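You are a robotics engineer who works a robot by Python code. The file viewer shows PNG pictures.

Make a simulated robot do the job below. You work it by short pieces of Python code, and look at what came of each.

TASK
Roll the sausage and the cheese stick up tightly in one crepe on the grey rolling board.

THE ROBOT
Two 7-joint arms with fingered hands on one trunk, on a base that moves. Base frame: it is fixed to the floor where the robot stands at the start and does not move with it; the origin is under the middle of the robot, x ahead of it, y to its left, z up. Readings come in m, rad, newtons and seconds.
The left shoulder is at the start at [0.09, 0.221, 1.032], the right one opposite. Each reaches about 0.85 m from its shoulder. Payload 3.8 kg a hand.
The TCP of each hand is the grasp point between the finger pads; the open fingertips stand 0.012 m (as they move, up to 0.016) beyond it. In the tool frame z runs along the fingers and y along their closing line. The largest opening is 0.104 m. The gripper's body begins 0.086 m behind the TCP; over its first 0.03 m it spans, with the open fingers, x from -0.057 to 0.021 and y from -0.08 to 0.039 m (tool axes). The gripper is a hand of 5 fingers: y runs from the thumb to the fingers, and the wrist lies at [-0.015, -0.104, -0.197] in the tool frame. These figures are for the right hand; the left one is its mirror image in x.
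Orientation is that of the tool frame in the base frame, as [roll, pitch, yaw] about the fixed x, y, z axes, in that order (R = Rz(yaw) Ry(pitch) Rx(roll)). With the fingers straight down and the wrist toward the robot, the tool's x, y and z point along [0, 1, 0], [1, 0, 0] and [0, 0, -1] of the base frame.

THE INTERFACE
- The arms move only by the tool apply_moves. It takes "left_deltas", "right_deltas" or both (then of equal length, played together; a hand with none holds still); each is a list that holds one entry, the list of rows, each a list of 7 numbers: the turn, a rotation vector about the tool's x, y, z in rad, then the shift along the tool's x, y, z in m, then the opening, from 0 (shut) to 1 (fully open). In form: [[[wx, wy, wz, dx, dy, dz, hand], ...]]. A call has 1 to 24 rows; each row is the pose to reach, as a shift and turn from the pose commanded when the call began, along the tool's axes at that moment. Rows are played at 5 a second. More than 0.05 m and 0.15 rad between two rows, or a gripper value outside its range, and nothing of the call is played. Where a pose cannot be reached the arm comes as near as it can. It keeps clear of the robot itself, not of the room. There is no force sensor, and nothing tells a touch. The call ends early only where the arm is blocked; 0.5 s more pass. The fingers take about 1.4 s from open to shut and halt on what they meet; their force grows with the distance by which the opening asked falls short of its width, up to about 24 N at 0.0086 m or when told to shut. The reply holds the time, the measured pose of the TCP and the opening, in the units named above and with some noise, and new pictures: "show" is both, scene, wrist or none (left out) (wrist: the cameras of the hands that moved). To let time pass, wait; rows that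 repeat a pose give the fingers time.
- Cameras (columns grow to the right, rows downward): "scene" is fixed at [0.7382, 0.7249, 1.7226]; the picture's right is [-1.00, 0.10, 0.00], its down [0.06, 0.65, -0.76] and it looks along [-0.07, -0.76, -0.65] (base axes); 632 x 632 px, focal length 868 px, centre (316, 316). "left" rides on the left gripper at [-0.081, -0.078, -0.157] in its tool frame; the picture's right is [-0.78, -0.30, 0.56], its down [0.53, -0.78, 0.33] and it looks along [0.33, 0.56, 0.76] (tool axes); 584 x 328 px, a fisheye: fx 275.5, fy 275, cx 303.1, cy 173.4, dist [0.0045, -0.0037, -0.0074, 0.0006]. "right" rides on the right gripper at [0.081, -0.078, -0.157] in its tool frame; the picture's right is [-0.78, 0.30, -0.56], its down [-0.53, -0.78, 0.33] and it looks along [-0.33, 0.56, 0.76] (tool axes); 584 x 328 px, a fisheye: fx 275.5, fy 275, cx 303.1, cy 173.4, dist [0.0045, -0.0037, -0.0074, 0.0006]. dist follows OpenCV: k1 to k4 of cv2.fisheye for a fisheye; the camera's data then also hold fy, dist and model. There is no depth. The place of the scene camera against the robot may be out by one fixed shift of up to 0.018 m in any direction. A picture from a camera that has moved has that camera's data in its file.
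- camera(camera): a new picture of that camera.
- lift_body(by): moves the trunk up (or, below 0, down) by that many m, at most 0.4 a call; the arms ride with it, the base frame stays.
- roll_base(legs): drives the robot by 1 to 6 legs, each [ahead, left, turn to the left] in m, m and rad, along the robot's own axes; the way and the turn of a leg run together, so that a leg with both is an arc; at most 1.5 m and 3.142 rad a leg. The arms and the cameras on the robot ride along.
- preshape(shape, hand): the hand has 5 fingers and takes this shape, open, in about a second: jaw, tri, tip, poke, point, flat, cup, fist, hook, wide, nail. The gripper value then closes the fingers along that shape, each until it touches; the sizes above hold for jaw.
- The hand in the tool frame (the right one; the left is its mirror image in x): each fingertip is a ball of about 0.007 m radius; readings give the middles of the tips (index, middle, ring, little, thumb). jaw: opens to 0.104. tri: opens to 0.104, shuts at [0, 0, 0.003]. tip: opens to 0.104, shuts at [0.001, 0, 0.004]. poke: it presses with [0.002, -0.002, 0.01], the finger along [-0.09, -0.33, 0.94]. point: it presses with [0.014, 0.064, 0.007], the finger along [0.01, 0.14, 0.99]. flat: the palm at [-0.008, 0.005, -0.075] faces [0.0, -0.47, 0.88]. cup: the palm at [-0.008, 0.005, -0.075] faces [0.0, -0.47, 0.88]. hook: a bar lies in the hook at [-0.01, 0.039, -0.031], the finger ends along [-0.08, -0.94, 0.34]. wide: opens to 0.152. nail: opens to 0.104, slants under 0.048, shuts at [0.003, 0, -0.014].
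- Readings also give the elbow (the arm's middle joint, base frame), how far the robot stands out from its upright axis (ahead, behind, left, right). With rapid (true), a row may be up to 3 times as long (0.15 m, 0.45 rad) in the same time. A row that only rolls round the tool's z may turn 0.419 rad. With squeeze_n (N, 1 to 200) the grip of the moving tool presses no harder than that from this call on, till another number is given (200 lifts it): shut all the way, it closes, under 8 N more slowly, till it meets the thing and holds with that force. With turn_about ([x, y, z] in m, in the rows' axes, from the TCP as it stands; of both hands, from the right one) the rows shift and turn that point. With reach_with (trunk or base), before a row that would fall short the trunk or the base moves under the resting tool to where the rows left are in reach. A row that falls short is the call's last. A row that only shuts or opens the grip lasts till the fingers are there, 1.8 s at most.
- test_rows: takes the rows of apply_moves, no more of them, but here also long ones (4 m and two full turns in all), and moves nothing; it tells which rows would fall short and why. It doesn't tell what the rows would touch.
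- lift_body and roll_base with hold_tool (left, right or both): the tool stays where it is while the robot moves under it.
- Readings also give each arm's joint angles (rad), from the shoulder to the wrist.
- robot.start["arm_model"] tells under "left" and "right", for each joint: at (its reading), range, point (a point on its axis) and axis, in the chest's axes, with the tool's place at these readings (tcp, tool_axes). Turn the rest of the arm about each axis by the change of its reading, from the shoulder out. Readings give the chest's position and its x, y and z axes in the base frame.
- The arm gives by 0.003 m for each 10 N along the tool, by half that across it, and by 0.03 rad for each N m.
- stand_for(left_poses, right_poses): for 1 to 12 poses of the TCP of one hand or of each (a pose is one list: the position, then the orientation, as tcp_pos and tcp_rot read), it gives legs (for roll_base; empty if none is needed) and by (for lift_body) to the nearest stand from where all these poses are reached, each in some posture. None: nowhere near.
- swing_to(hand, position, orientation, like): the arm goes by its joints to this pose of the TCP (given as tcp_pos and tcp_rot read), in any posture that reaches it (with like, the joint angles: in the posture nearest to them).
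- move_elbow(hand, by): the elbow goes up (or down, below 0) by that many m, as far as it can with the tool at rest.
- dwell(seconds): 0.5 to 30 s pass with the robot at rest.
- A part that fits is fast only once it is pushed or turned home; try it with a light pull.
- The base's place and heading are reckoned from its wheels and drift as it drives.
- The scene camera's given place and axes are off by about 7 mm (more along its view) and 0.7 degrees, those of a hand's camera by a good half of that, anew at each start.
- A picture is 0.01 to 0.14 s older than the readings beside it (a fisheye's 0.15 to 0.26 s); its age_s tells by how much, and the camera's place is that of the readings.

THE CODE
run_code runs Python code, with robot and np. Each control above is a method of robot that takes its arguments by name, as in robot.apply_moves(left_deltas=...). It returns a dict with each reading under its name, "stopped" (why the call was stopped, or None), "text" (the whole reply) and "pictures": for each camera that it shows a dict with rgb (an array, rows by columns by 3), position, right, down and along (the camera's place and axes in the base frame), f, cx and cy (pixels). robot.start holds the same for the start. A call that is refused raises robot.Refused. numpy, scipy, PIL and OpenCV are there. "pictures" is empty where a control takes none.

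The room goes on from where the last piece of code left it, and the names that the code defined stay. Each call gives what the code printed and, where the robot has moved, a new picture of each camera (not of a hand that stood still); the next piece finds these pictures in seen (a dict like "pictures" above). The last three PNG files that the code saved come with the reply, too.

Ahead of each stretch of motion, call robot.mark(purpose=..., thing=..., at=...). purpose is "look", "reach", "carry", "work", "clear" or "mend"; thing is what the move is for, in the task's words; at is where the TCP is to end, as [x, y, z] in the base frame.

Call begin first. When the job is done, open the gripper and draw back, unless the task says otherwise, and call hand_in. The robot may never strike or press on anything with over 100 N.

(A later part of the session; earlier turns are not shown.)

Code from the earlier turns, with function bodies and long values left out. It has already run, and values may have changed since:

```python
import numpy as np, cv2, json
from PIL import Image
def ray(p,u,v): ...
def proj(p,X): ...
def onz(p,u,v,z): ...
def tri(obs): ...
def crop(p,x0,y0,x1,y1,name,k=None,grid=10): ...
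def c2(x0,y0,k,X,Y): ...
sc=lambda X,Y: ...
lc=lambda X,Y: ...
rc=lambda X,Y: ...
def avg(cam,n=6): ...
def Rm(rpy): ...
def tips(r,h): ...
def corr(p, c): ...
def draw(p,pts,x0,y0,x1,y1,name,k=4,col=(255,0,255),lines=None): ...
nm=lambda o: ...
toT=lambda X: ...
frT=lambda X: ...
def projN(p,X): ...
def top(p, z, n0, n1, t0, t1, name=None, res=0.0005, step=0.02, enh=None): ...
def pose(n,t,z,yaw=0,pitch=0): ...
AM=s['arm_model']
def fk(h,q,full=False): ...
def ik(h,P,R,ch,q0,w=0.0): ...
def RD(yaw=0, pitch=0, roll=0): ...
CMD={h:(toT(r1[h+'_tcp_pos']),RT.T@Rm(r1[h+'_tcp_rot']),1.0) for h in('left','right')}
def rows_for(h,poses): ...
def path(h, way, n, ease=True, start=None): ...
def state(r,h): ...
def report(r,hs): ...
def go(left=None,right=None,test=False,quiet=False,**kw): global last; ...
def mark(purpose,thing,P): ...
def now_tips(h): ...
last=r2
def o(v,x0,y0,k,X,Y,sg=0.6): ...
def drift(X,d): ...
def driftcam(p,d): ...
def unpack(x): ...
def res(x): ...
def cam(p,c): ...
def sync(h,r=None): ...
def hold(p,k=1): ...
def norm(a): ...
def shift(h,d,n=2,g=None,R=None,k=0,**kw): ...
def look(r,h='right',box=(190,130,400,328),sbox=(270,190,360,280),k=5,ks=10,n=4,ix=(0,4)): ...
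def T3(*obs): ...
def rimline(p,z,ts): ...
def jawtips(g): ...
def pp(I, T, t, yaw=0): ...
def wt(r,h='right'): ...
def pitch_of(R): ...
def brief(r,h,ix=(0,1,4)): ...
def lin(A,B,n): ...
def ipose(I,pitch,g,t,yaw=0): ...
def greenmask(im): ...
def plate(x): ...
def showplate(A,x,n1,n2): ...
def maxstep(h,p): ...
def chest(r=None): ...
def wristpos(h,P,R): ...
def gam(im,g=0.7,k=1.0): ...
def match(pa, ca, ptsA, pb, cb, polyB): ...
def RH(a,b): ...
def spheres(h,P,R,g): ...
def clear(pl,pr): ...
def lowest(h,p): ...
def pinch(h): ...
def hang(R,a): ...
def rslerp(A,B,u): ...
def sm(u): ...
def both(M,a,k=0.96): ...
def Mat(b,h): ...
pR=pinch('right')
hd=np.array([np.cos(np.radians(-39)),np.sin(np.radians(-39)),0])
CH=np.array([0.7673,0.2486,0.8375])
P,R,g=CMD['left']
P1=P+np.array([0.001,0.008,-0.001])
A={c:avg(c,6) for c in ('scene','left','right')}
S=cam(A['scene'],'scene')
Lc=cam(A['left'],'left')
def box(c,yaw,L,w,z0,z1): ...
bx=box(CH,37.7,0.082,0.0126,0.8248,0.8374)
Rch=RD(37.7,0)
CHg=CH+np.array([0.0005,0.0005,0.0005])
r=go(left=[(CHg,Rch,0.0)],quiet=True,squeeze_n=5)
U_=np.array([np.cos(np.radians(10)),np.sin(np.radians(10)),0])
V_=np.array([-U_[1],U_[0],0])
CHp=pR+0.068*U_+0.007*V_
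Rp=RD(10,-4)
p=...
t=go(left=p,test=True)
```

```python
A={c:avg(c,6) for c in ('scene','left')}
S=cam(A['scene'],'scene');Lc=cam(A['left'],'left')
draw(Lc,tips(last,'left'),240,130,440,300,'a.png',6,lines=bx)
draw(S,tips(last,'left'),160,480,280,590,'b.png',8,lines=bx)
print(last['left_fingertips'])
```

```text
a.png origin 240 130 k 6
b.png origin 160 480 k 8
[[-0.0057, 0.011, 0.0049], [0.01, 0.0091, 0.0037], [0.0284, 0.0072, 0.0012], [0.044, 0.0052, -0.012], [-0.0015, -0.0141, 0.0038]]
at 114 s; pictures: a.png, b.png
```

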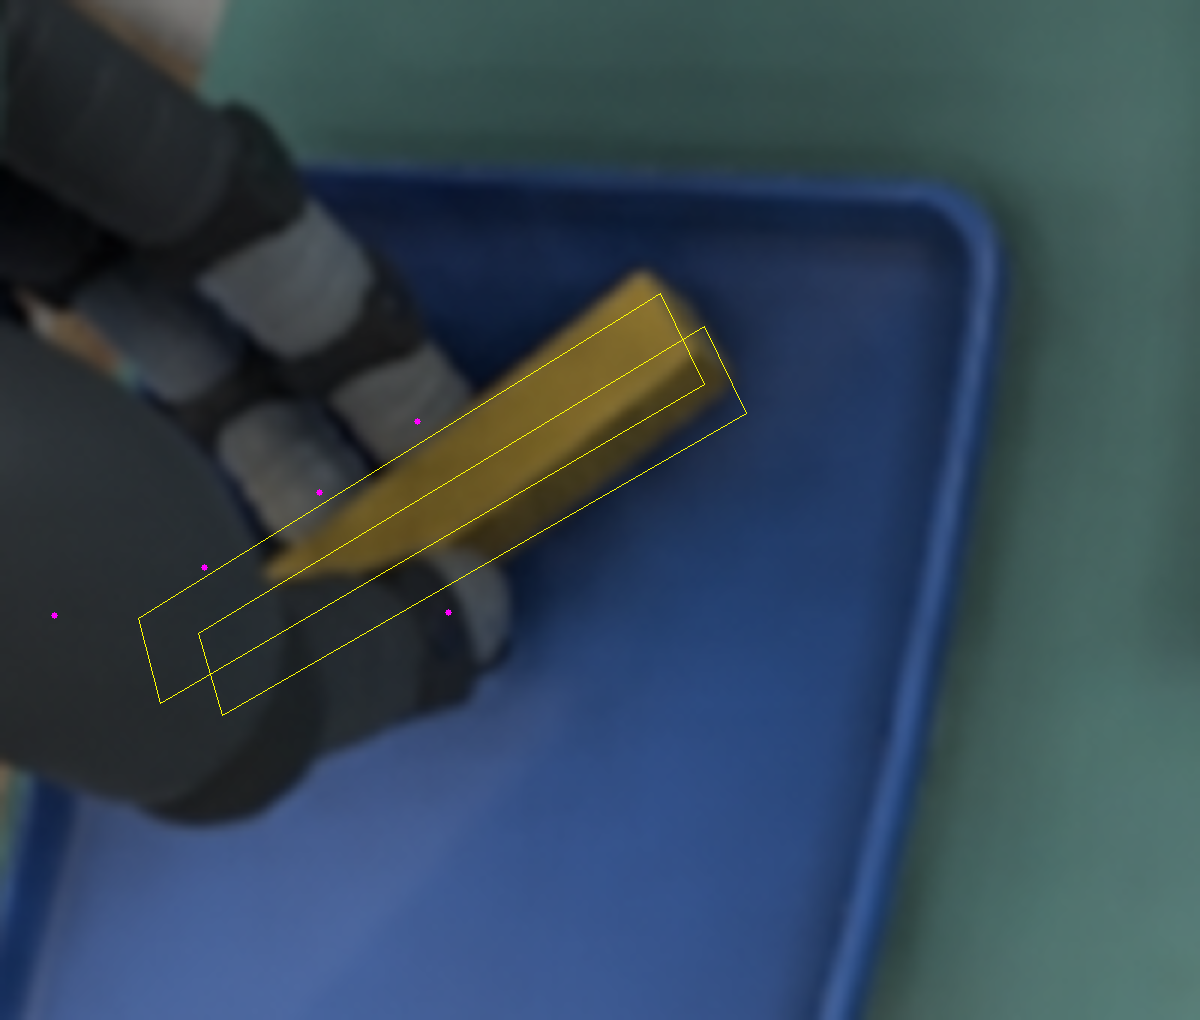

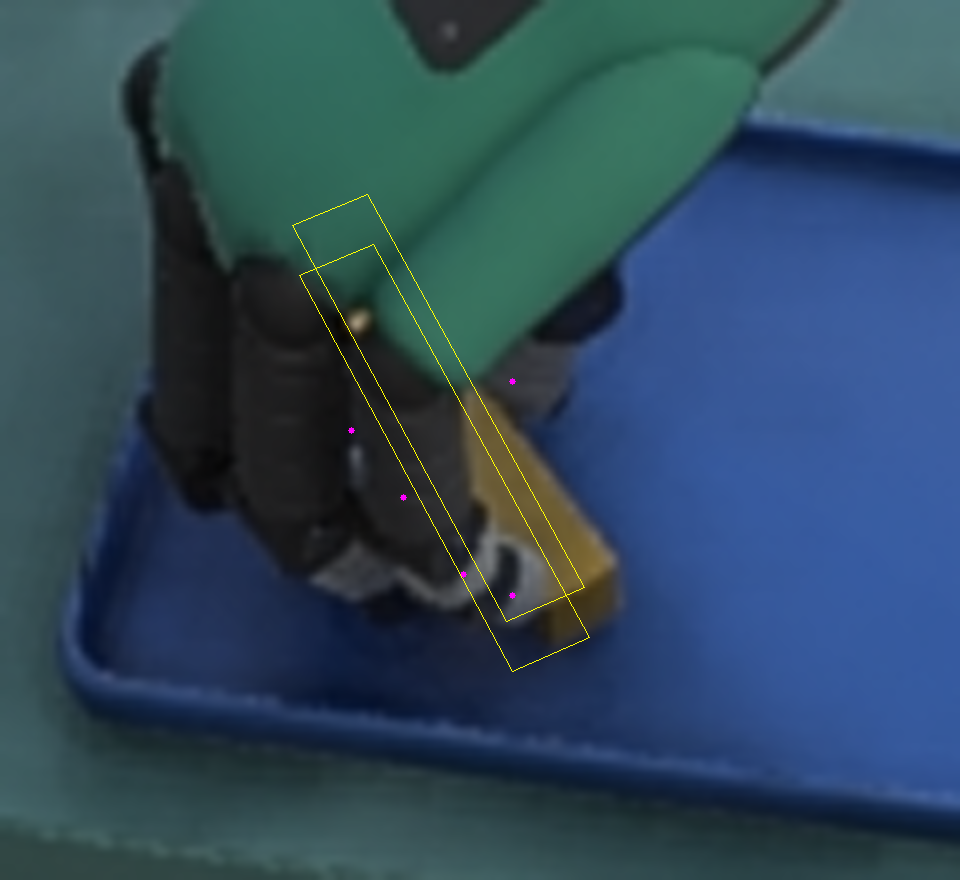

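```python
Rp=RD(3,-4)
CHp=pR+0.069*U_+0.007*V_; CHp[2]=0.8455
p=path('left',[(CHg+[0.002,-0.003,0.02],Rch,0),(np.array([0.82,0.16,0.885]),RD(22,-2),0),(CHp+[0.004,0.025,0.035],RD(5,-4),0),(CHp+[0.001,0,0.014],Rp,0)],17)
print(maxstep('left',p)); t=go(left=p,test=True)
print([clear(q,CMD['right']) for q in p[8:]],clear((CHp,Rp,0.2),CMD['right']))
if 'every row is in reach' in t['text']:
    r=go(left=hold(p,1)); brief(r,'left')
    A={c:avg(c,5) for c in ('scene','left','right')}
    S=cam(A['scene'],'scene');Lc=cam(A['left'],'left');Rc2=cam(A['right'],'right')
    bx=box(pR+0.068*U_+0.007*V_,10,0.082,0.0126,0.832,0.8446)
    draw(Lc,tips(last,'left'),200,100,500,328,'a.png',4,lines=bx)
    draw(Rc2,tips(last,'left'),130,60,380,280,'b.png',4,lines=bx)
```

```text
(np.float64(0.024915405662160453), 0.05764000060414775)
every row is in reach
left fingertips at the last pose, as now bent (base frame): [[0.831, -0.192, 0.854], [0.833, -0.175, 0.855], [0.835, -0.158, 0.858], [0.838, -0.143, 0.871], [0.808, -0.182, 0.858]]
[(0.097, 20, 9), (0.085, 18, 4), (0.07, 18, 4), (0.058, 18, 4), (0.048, 18, 4), (0.041, 18, 4), (0.033, 18, 4), (0.027, 18, 4), (0.023, 18, 4)] (0.014, 18, 2)
left TCP [0.8432 0.0226 0.8586] err mm [ 1.2 -0.3 -0.9] rot err [-0.004 -0.002  0.005] gap 0.0066 q [1.0, 0.429, -0.96, 1.59, 0.476, -1.454, 0.92] elbow [0.53 0.27 1.  ]
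   tips [[-0.0053, 0.0087, 0.0034], [0.01, 0.0091, 0.0037], [0.0284, 0.0072, 0.0012], [0.044, 0.0052, -0.012], [-0.0005, -0.0154, 0.0032]]
t 117.5 stopped None chest [0.2449, -0.1131, 1.17]
real s 19.2
t 117.5 P [0.8432 0.0226 0.8586] err [ 1.2 -0.3 -0.9] pitch -3.9 g 0.000 gap 0.0066 
    tool [[-5.3, 8.7, 3.4], [10.0, 9.1, 3.7], [-0.5, -15.4, 3.2]] 
    world [[0.852, 0.0178, 0.8546], [0.8515, 0.0331, 0.8543], [0.8277, 0.0212, 0.8564]]
a.png origin 200 100 k 4
b.png origin 130 60 k 4
at 118 s; pictures: scene, left, a.png, b.png
```

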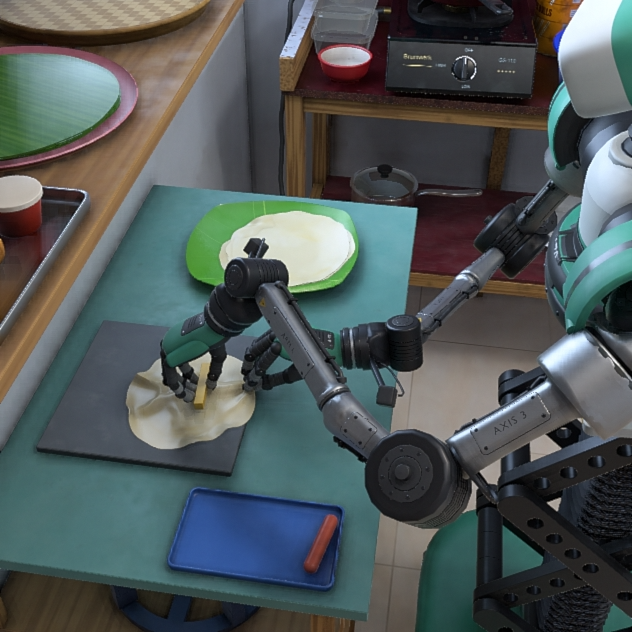

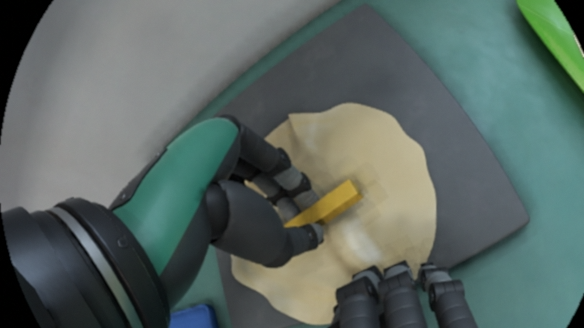

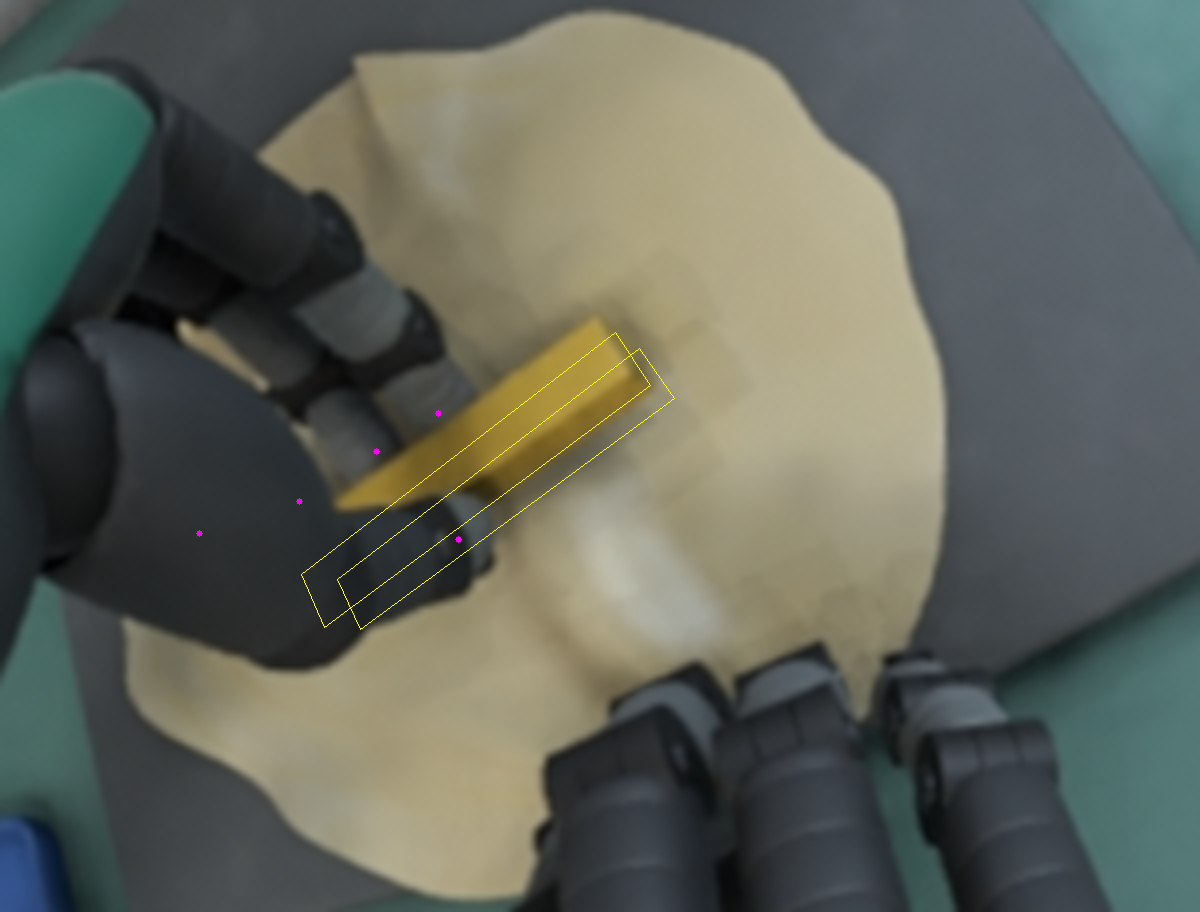

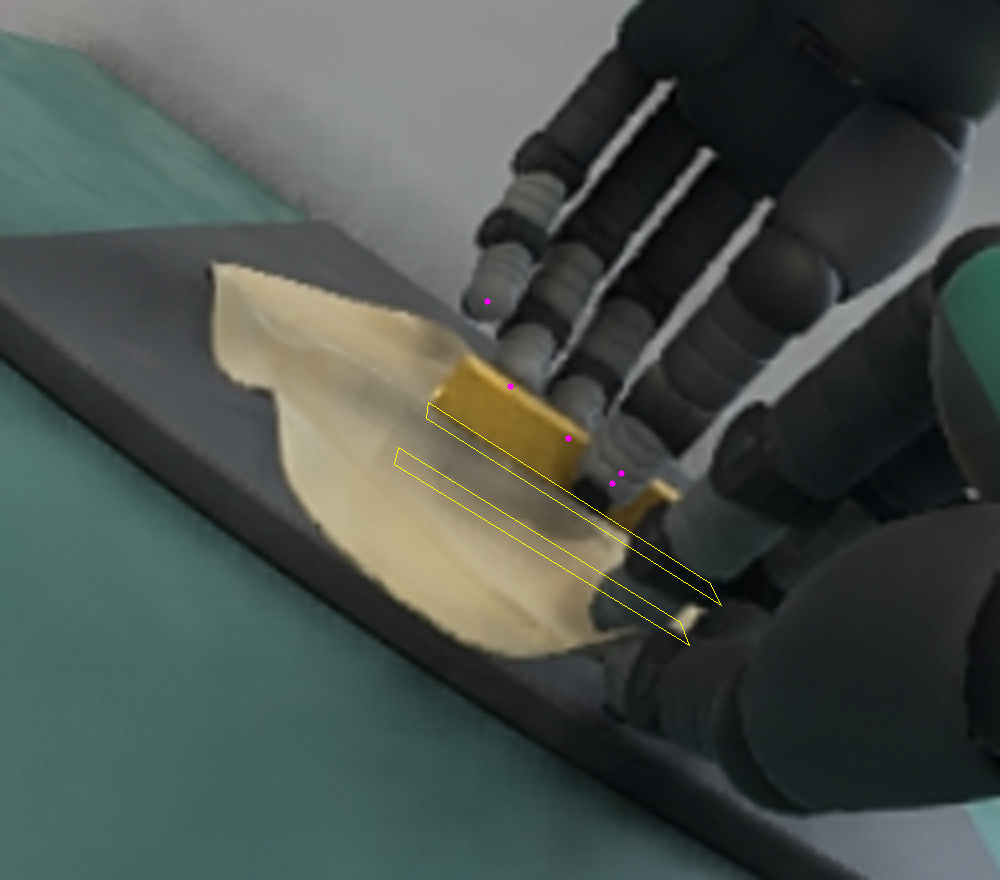

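```python
top(S,0.8585,0.78,0.90,-0.04,0.09,'a.png',res=0.00015,step=0.01)
top(Lc,0.8585,0.78,0.90,-0.04,0.09,'b.png',res=0.00015,step=0.01)
top(S,0.833,0.74,0.97,-0.09,0.15,'c.png',res=0.0003)
```

```text
at 118 s; pictures: a.png, b.png, c.png
```

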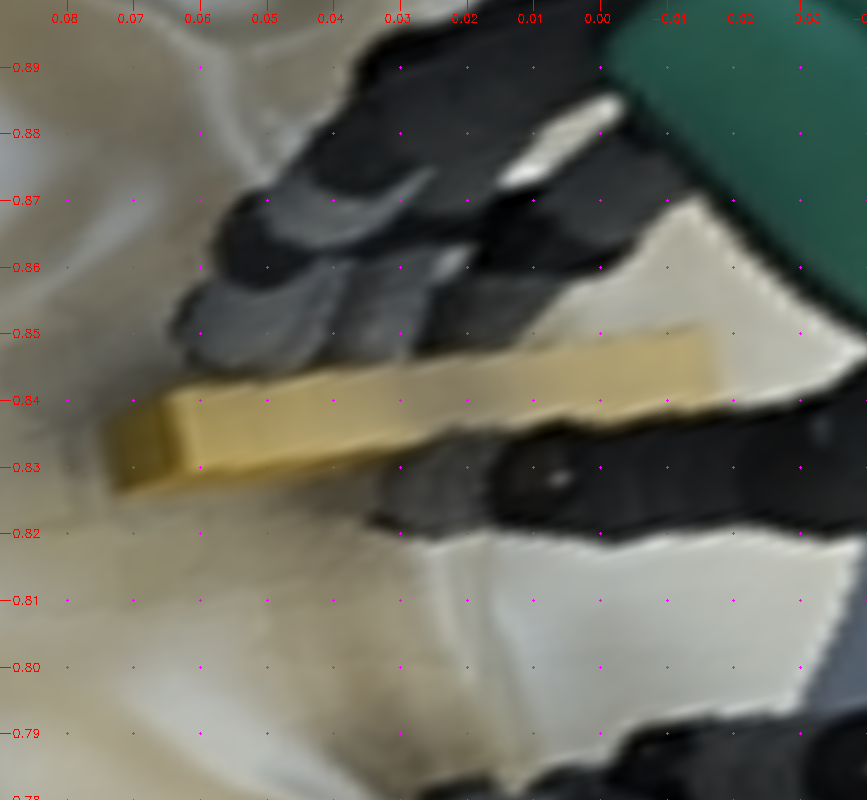

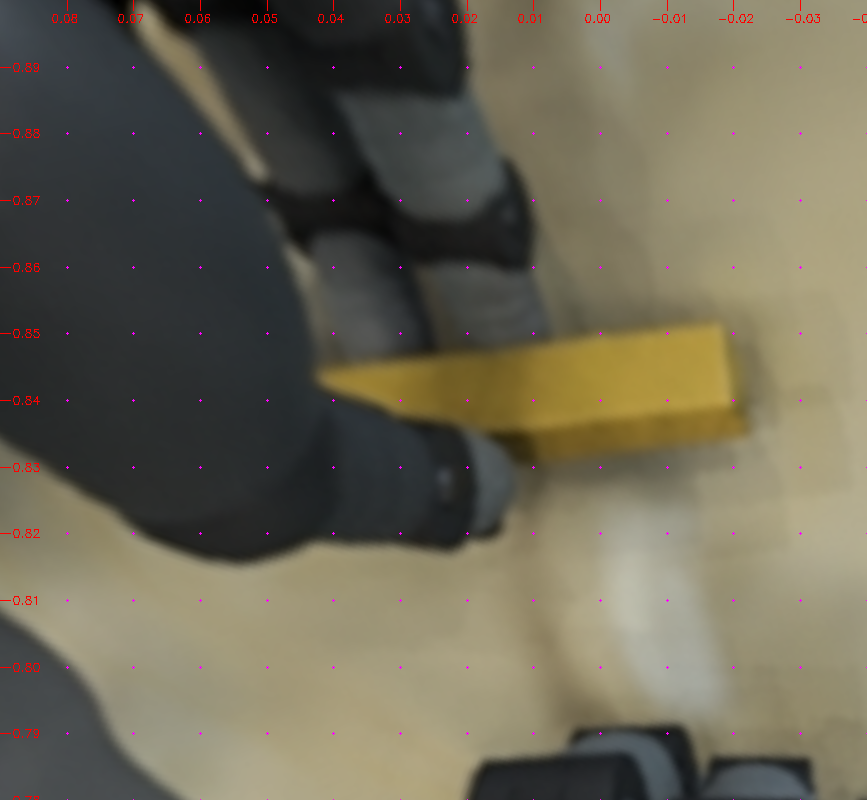

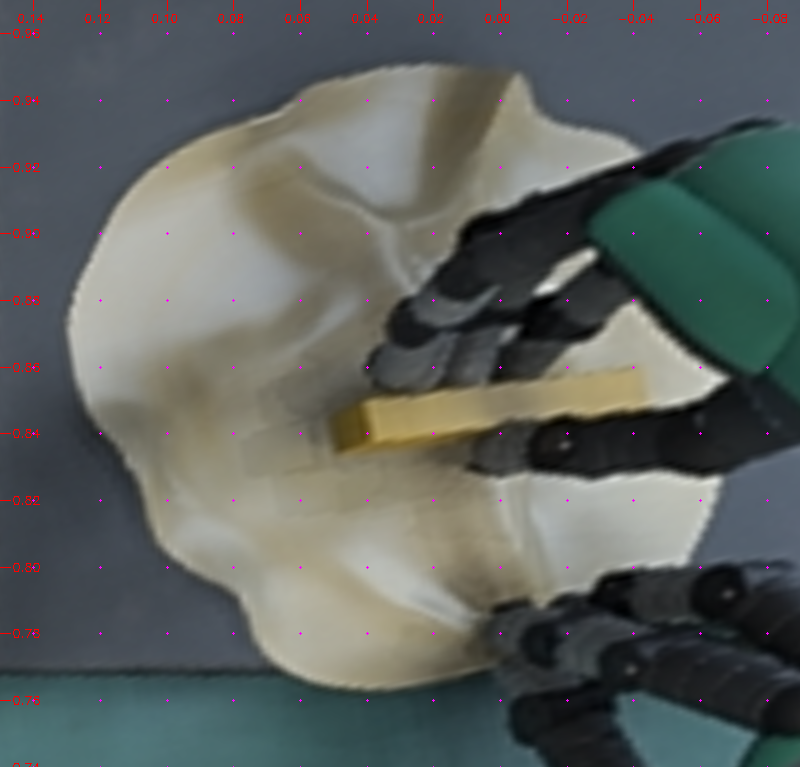

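```python
Rp=RD(6.5,-4)
CHp2=CHp+np.array([0,0,-0.0003])
p=path('left',[(CHp2,Rp,0)],4)
r=go(left=hold(p,1),quiet=True); brief(r,'left')
mark('clear','cheese stick',CHp2+[0.002,0.005,0.03])
r=go(left=[(CHp2,Rp,0.2)],quiet=True); brief(r,'left')
p=lin(CMD['left'],(CHp2+[0.002,0.003,0.025],Rp,0.2),3)
SA=np.array([0.6363,0.2425,0.8333])
Rs=RD(-12.3,0)
st=p[-1]
p2=path('left',[(np.array([0.835,0.08,0.885]),RD(4,-4),0.24),(np.array([0.74,0.2,0.89]),RD(-5,-2),0.3),(SA+[0.008,0.008,0.035],Rs,0.3)],16,start=st)
t=go(left=p+p2,test=True); print(maxstep('left',p+p2))
print([clear(q,CMD['right']) for q in (p+p2)[:12]])
ch=chest()
for pit in (0,-10,-15):
  for z in (0.87,0.8375):
    q,e,er,m,pts=ik('left',np.array([0.64,0.25,z]),RD(-12.3,pit),ch,np.array(last['left_joints']) if 'left_joints' in last else np.array([1.0, 0.429, -0.96, 1.59, 0.476, -1.454, 0.92]))
    print(pit,z,q.round(2),round(e,4),round(er,3),round(m,2))
print(AM['left']['range'])
```

```text
t 118.7 P [0.8397 0.0226 0.8464] err [-1.3 -0.4  1.2] pitch -3.9 g 0.000 gap 0.0059 
    tool [[-5.3, 8.7, 3.4], [11.0, 7.8, 4.1], [-0.5, -15.4, 3.2]] 
    world [[0.8487, 0.0183, 0.8425], [0.8459, 0.0343, 0.8417], [0.8243, 0.0202, 0.8443]]
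t 120.2 P [0.84   0.0217 0.8454] err [-1.  -1.2  0.2] pitch -3.9 g 0.200 gap 0.0206 
    tool [[-5.4, 18.5, 3.6], [10.9, 16.4, 4.7], [-0.4, -19.2, 3.6]] 
    world [[0.8588, 0.0184, 0.8406], [0.8547, 0.0344, 0.8395], [0.8208, 0.019, 0.8431]]
every row is in reach
left fingertips at the last pose, as now bent (base frame): [[0.699, 0.071, 0.864], [0.706, 0.087, 0.864], [0.714, 0.101, 0.867], [0.722, 0.114, 0.88], [0.669, 0.093, 0.865]]
(np.float64(0.029288501476401635), 0.02991474915067418)
[(0.017, 18, 4), (0.019, 18, 4), (0.022, 18, 4), (0.026, 18, 4), (0.034, 18, 4), (0.045, 18, 4), (0.059, 18, 4), (0.075, 18, 4), (0.091, 20, 9), (0.099, 20, 9), (0.113, 20, 9), (0.13, 20, 9)]
0 0.87 [-0.41  0.89  0.38  2.41  0.84 -1.2   0.25] 0.0 0.0 0.11
0 0.8375 [ 0.6   1.73 -1.02  2.36  0.7  -0.6   0.93] 0.0 0.0 0.15
-10 0.87 [ 0.92  1.65 -1.11  2.32  1.12 -0.91  0.63] 0.0 0.0 0.19
-10 0.8375 [ 0.85  1.61 -1.14  2.28  1.01 -0.85  0.67] 0.0 0.0 0.23
-15 0.87 [ 0.91  1.58 -1.06  2.27  1.19 -1.03  0.58] 0.0 0.0 0.24
-15 0.8375 [ 0.84  1.54 -1.08  2.24  1.1  -0.98  0.61] 0.0 0.0 0.28
[[-1.15192, 2.96706], [-0.40143, 2.56563], [-2.56563, 2.56563], [0.03491, 2.51327], [-2.86234, 2.86234], [-2.00713, 2.00713], [-3.00197, 3.00197]]
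at 120 s; pictures: scene, left
```

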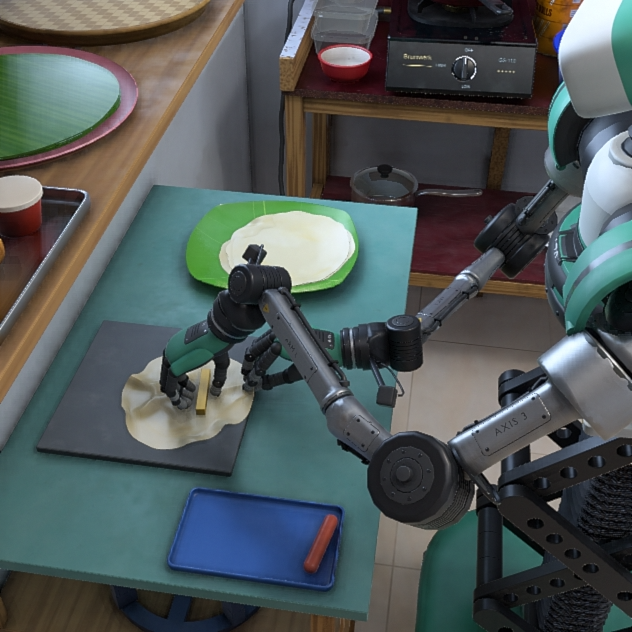

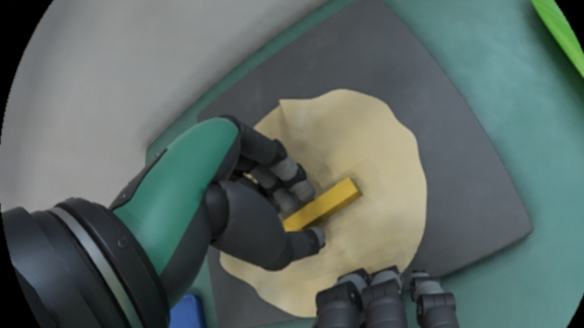

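```python
A={c:avg(c,5) for c in ('scene','left','right')}
S=cam(A['scene'],'scene');Lc=cam(A['left'],'left');Rc2=cam(A['right'],'right')
draw(Lc,tips(last,'left'),200,70,500,328,'a.png',4,lines=bx)
draw(Rc2,tips(last,'left'),130,60,380,280,'b.png',4,lines=bx)
top(S,0.833,0.74,0.97,-0.09,0.15,'c.png',res=0.0003);
```

```text
a.png origin 200 70 k 4
b.png origin 130 60 k 4
at 120 s; pictures: a.png, b.png, c.png
```

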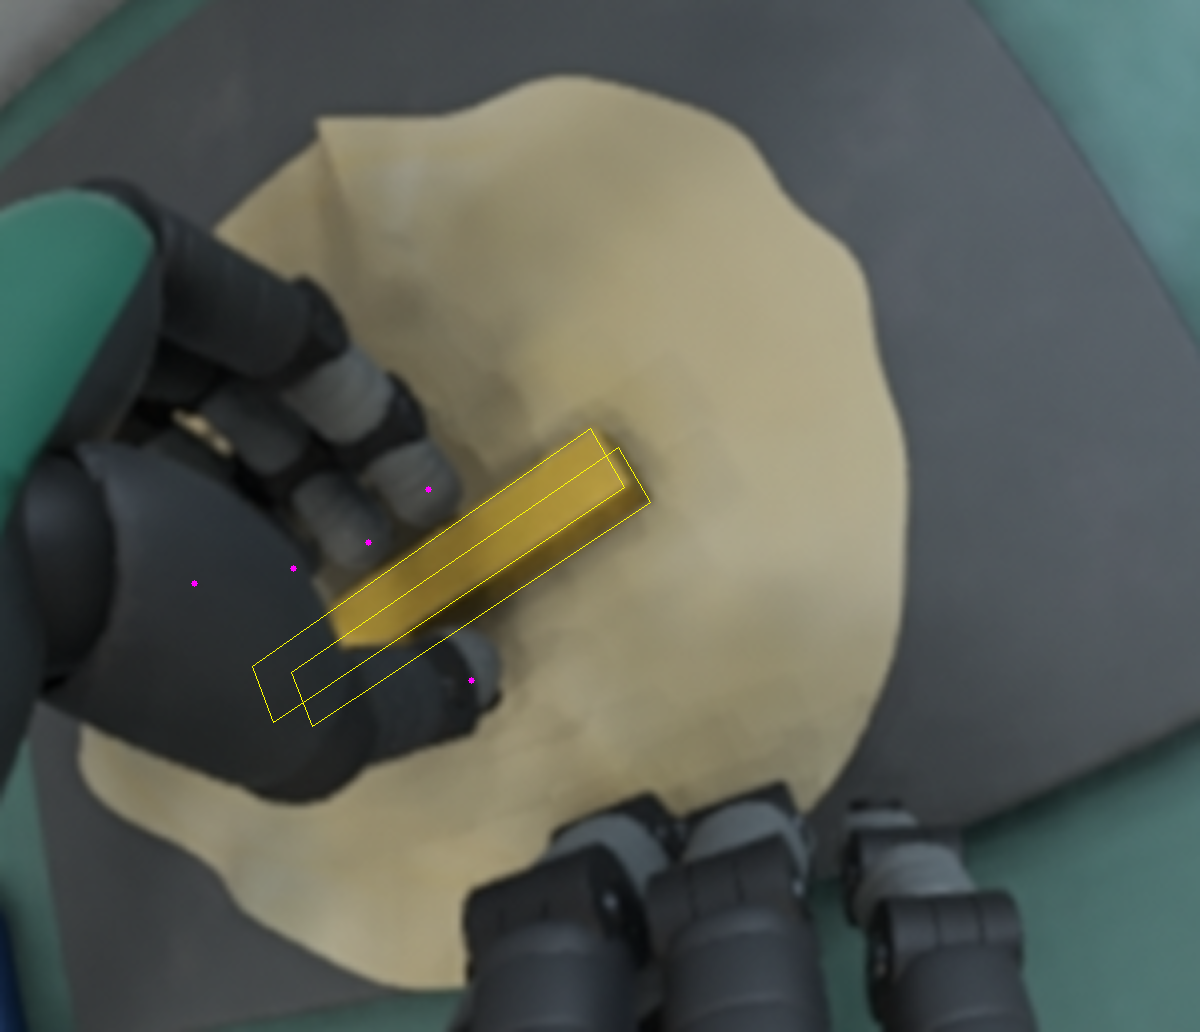

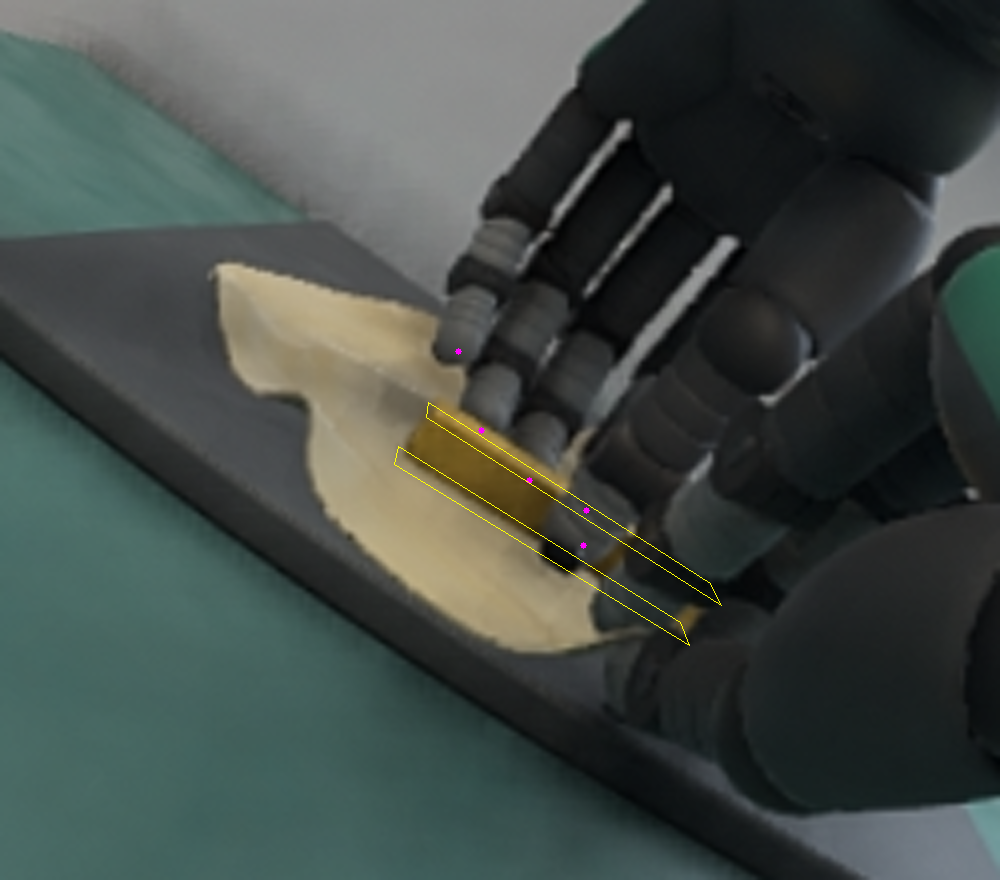

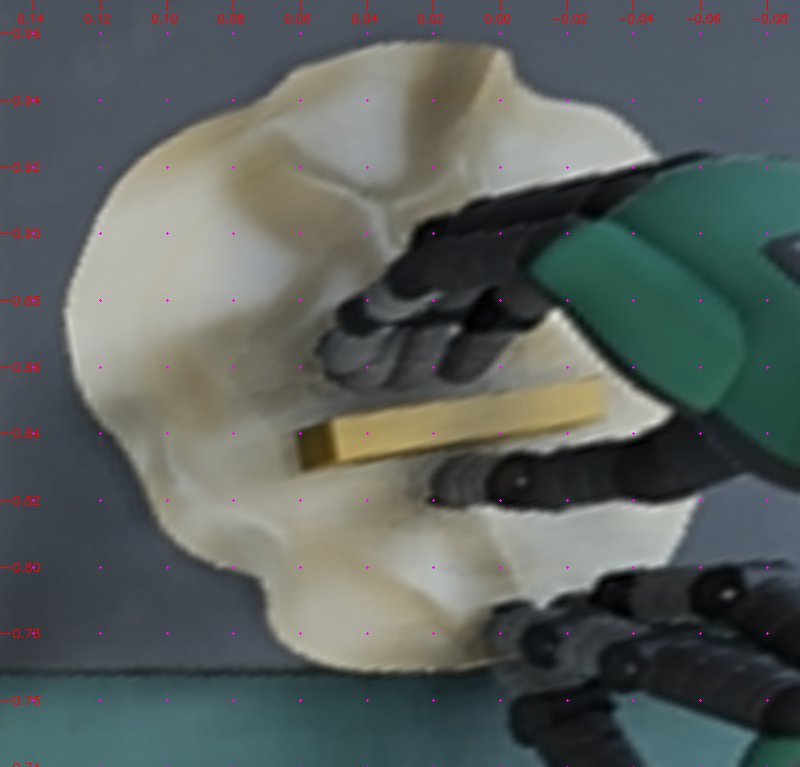

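```python
p=lin(CMD['left'],(CHp2+[0.002,0.003,0.022],Rp,0.2),3)
r=go(left=p,quiet=True)
Rs=RD(-12.3,-12)
mark('reach','sausage',SA+[0.003,0.005,0.004])
p2=path('left',[(np.array([0.832,0.08,0.885]),RD(4,-5),0.2),(np.array([0.74,0.2,0.888]),RD(-5,-9),0.27),(SA+[0.008,0.006,0.032],Rs,0.27)],15)
t=go(left=p2,test=True); print(maxstep('left',p2))
if 'every row is in reach' in t['text']:
    r=go(left=hold(p2,1)); brief(r,'left')
    A={c:avg(c,5) for c in ('scene','left','right')}
    S=cam(A['scene'],'scene');Lc=cam(A['left'],'left');Rc2=cam(A['right'],'right')
    sl=[[frT([0.6289,0.2088,0.8333]),frT([0.6436,0.2762,0.8333])],[frT([0.623,t_,0.832]) for t_ in np.arange(0.19,0.3,0.01)]]
    draw(Lc,tips(last,'left'),220,130,440,328,'a.png',5,lines=sl)
    draw(Rc2,[],130,60,380,280,'b.png',4,lines=bx)
    top(S,0.833,0.74,0.97,-0.09,0.15,'c.png',res=0.0003)
```

```text
every row is in reach
left fingertips at the last pose, as now bent (base frame): [[0.698, 0.07, 0.857], [0.704, 0.086, 0.857], [0.713, 0.099, 0.86], [0.724, 0.111, 0.872], [0.668, 0.091, 0.866]]
(np.float64(0.030593803177119357), 0.03340688813382649)
left TCP [0.6437 0.2475 0.863 ] err mm [-0.6 -1.  -2.3] rot err [-0.007 -0.003  0.004] gap 0.0273 q [0.422, 1.618, -0.621, 2.288, 1.133, -0.927, 0.632] elbow [0.33 0.46 1.17]
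   tips [[-0.0059, 0.0205, 0.0044], [0.0109, 0.0199, 0.0036], [0.0275, 0.0209, 0.0004], [0.0418, 0.0238, -0.0119], [-0.0002, -0.0222, 0.0032]]
t 124.7 stopped None chest [0.2446, -0.113, 1.1702]
real s 16.5
t 124.7 P [0.6437 0.2475 0.863 ] err [-0.6 -1.  -2.3] pitch -11.7 g 0.270 gap 0.0273 
    tool [[-5.9, 20.5, 4.4], [10.9, 19.9, 3.6], [-0.2, -22.2, 3.2]] 
    world [[0.6612, 0.2377, 0.8546], [0.6643, 0.2542, 0.8554], [0.6218, 0.252, 0.8644]]
a.png origin 220 130 k 5
b.png origin 130 60 k 4
at 125 s; pictures: scene, left, a.png, b.png, c.png
```

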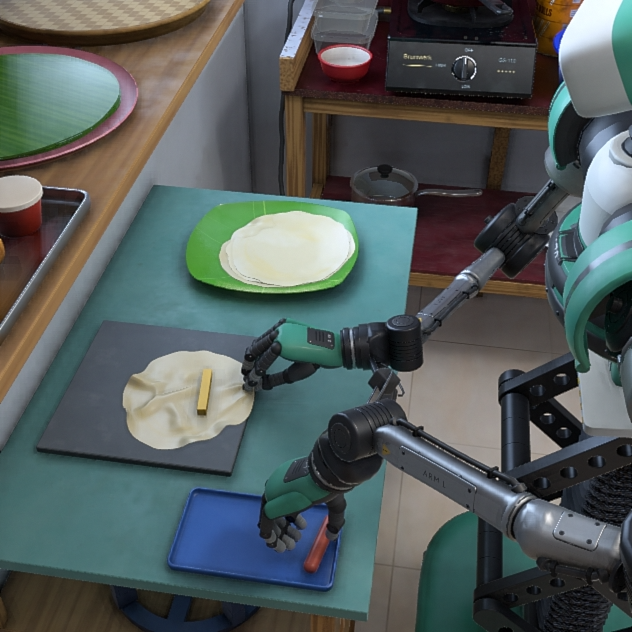

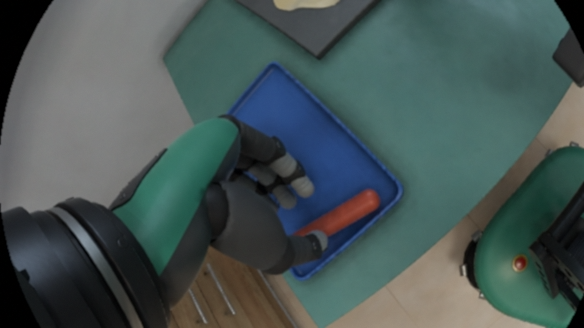

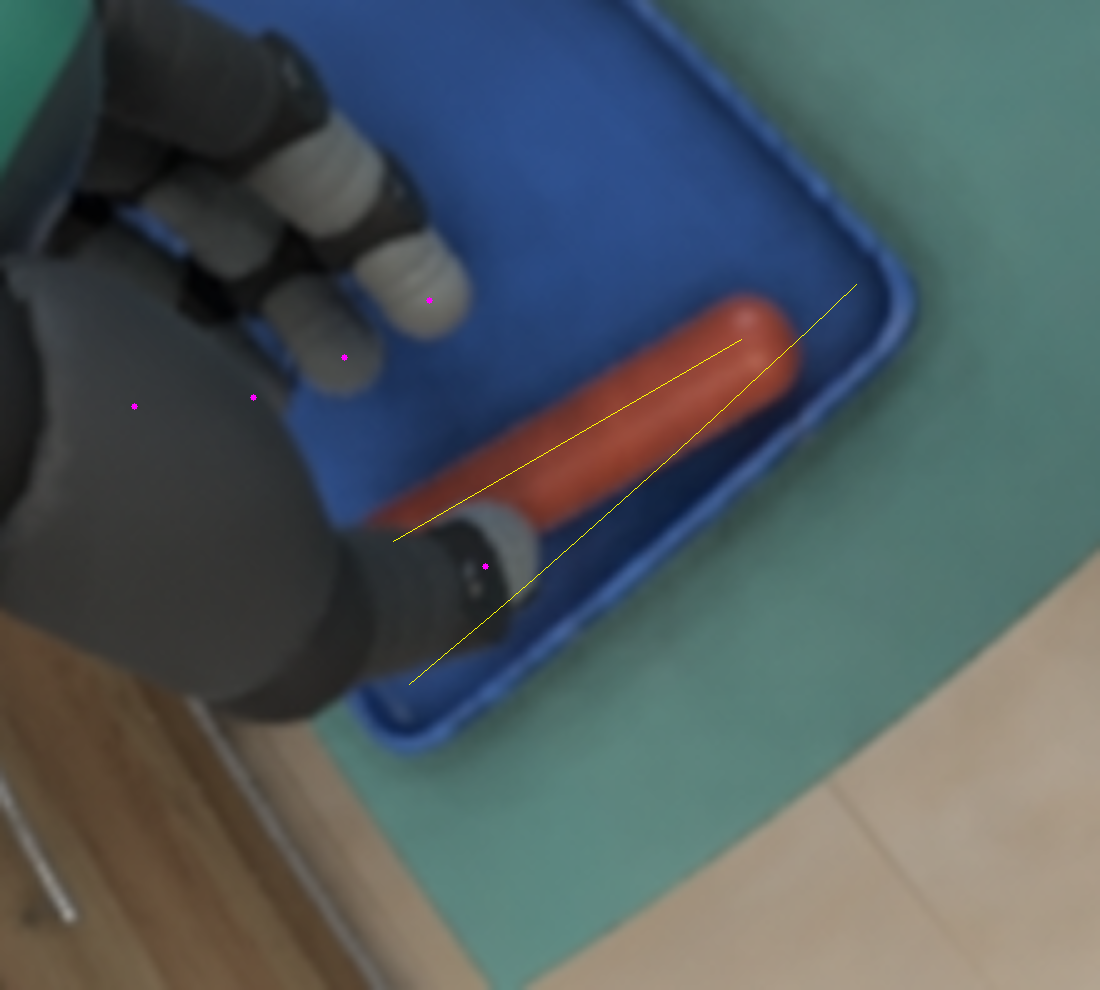

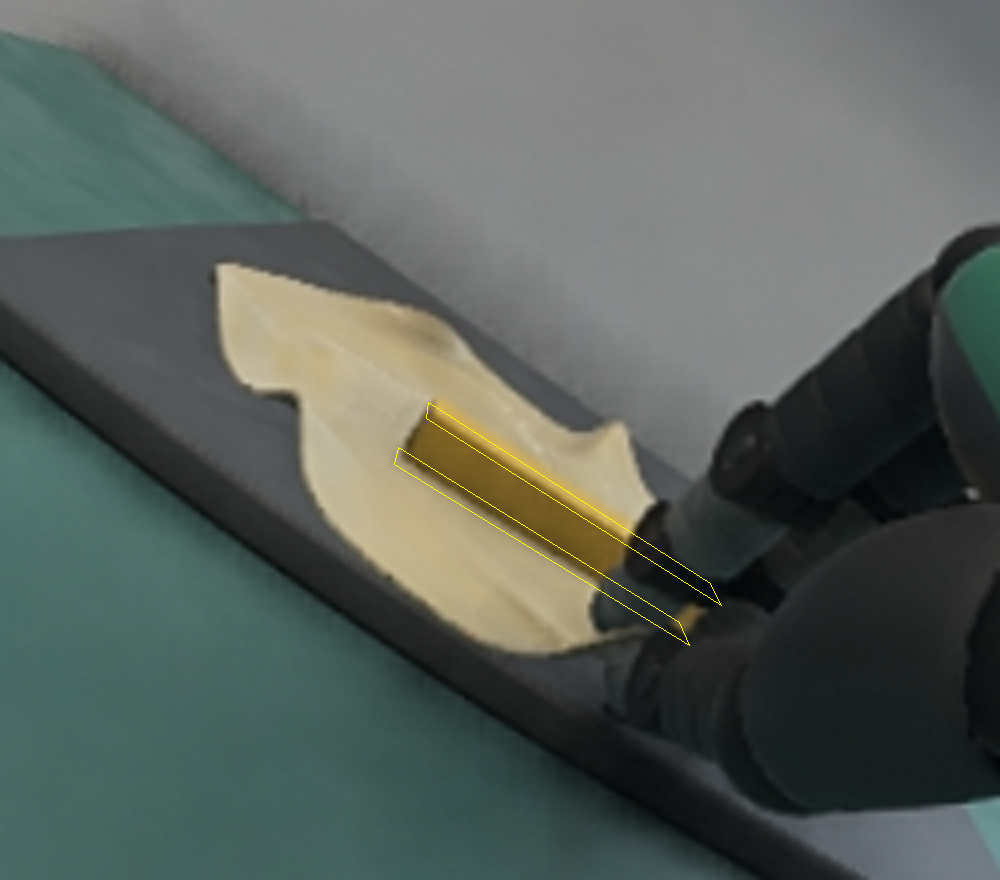

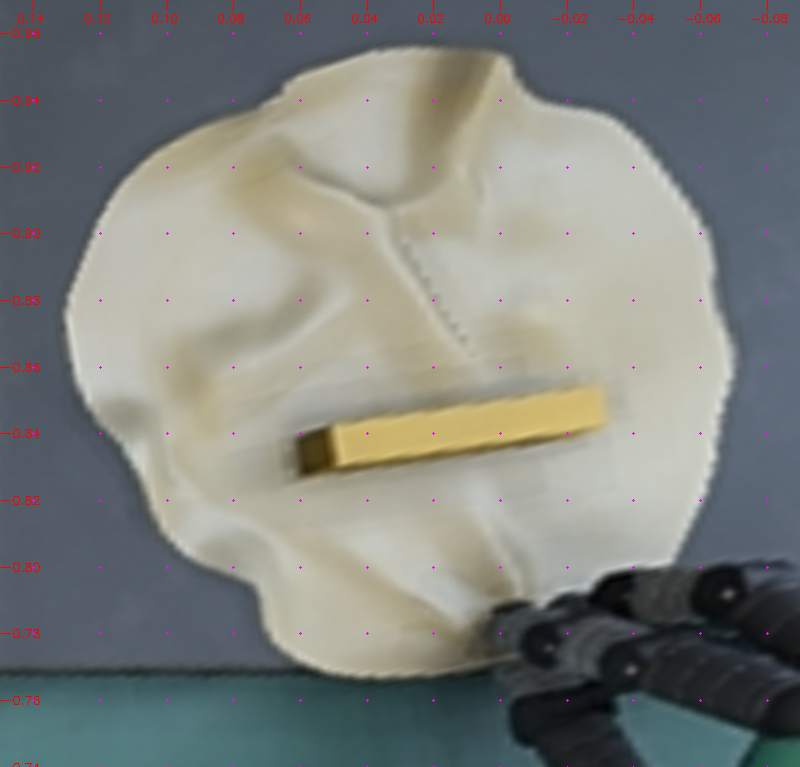

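```python
a1=top(S,0.8333,0.595,0.675,0.17,0.31,None,res=0.00015,step=0.01)
a2=top(Lc,0.8333,0.595,0.675,0.17,0.31,None,res=0.00015,step=0.01)
Image.fromarray(np.vstack([a1,a2])).save('a.png')
```

```text
at 125 s; pictures: a.png
```

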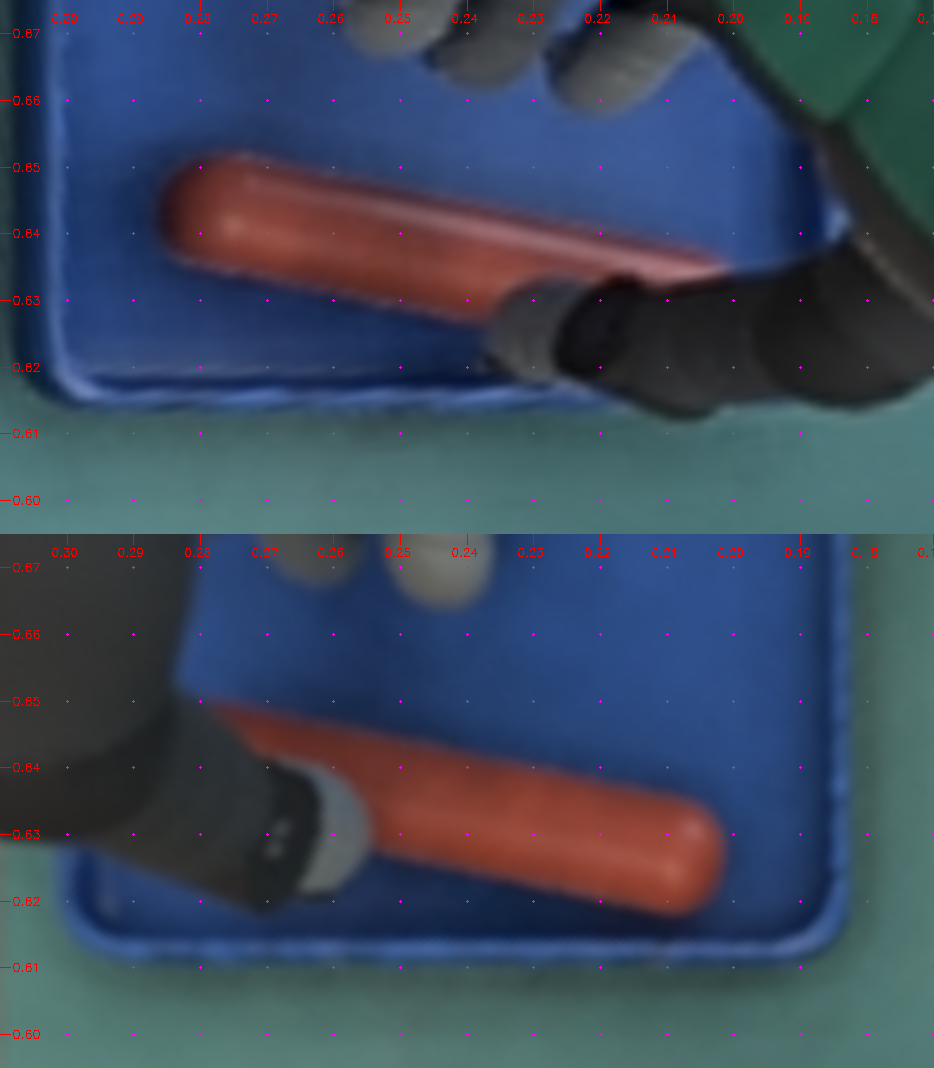

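```python
SAg=np.array([0.6407,0.2475,0.8403])
p=path('left',[(SAg+[0,0,0.008],Rs,0.22),(SAg,Rs,0.22)],5)
r=go(left=hold(p,1),quiet=True); brief(r,'left')
r=go(left=[(SAg+[0,0,-0.0012],Rs,0.0)]*2,quiet=True,squeeze_n=5); brief(r,'left'); print(last['left_fingertips'])
A={c:avg(c,5) for c in ('scene','left')}
S=cam(A['scene'],'scene');Lc=cam(A['left'],'left')
a1=top(S,0.8333,0.595,0.675,0.17,0.31,None,res=0.00015,step=0.01)
a2=top(Lc,0.8333,0.595,0.675,0.17,0.31,None,res=0.00015,step=0.01)
Image.fromarray(np.vstack([a1,a2])).save('a.png')
```

```text
t 126.0 P [0.639  0.2468 0.8381] err [-1.7 -0.7 -2.2] pitch -11.8 g 0.220 gap 0.0244 
    tool [[-5.7, 18.9, 3.3], [11.0, 19.8, 4.3], [-0.1, -19.9, 2.3]] 
    world [[0.6552, 0.2375, 0.8311], [0.6594, 0.2537, 0.8298], [0.6195, 0.2509, 0.8399]]
t 126.9 P [0.6407 0.2464 0.8393] err [-0.  -1.1  0.2] pitch -11.8 g 0.000 gap 0.013 
    tool [[-6.4, 11.9, 3.8], [10.9, 11.9, 4.2], [0.0, -18.2, 2.4]] 
    world [[0.65, 0.2379, 0.8332], [0.6535, 0.2548, 0.8327], [0.6228, 0.2503, 0.8407]]
[[-0.0064, 0.0119, 0.0038], [0.0109, 0.0119, 0.0042], [0.0265, 0.0096, -0.0001], [0.0426, 0.0107, -0.0123], [0.0, -0.0182, 0.0024]]
at 127 s; pictures: scene, left, a.png
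```

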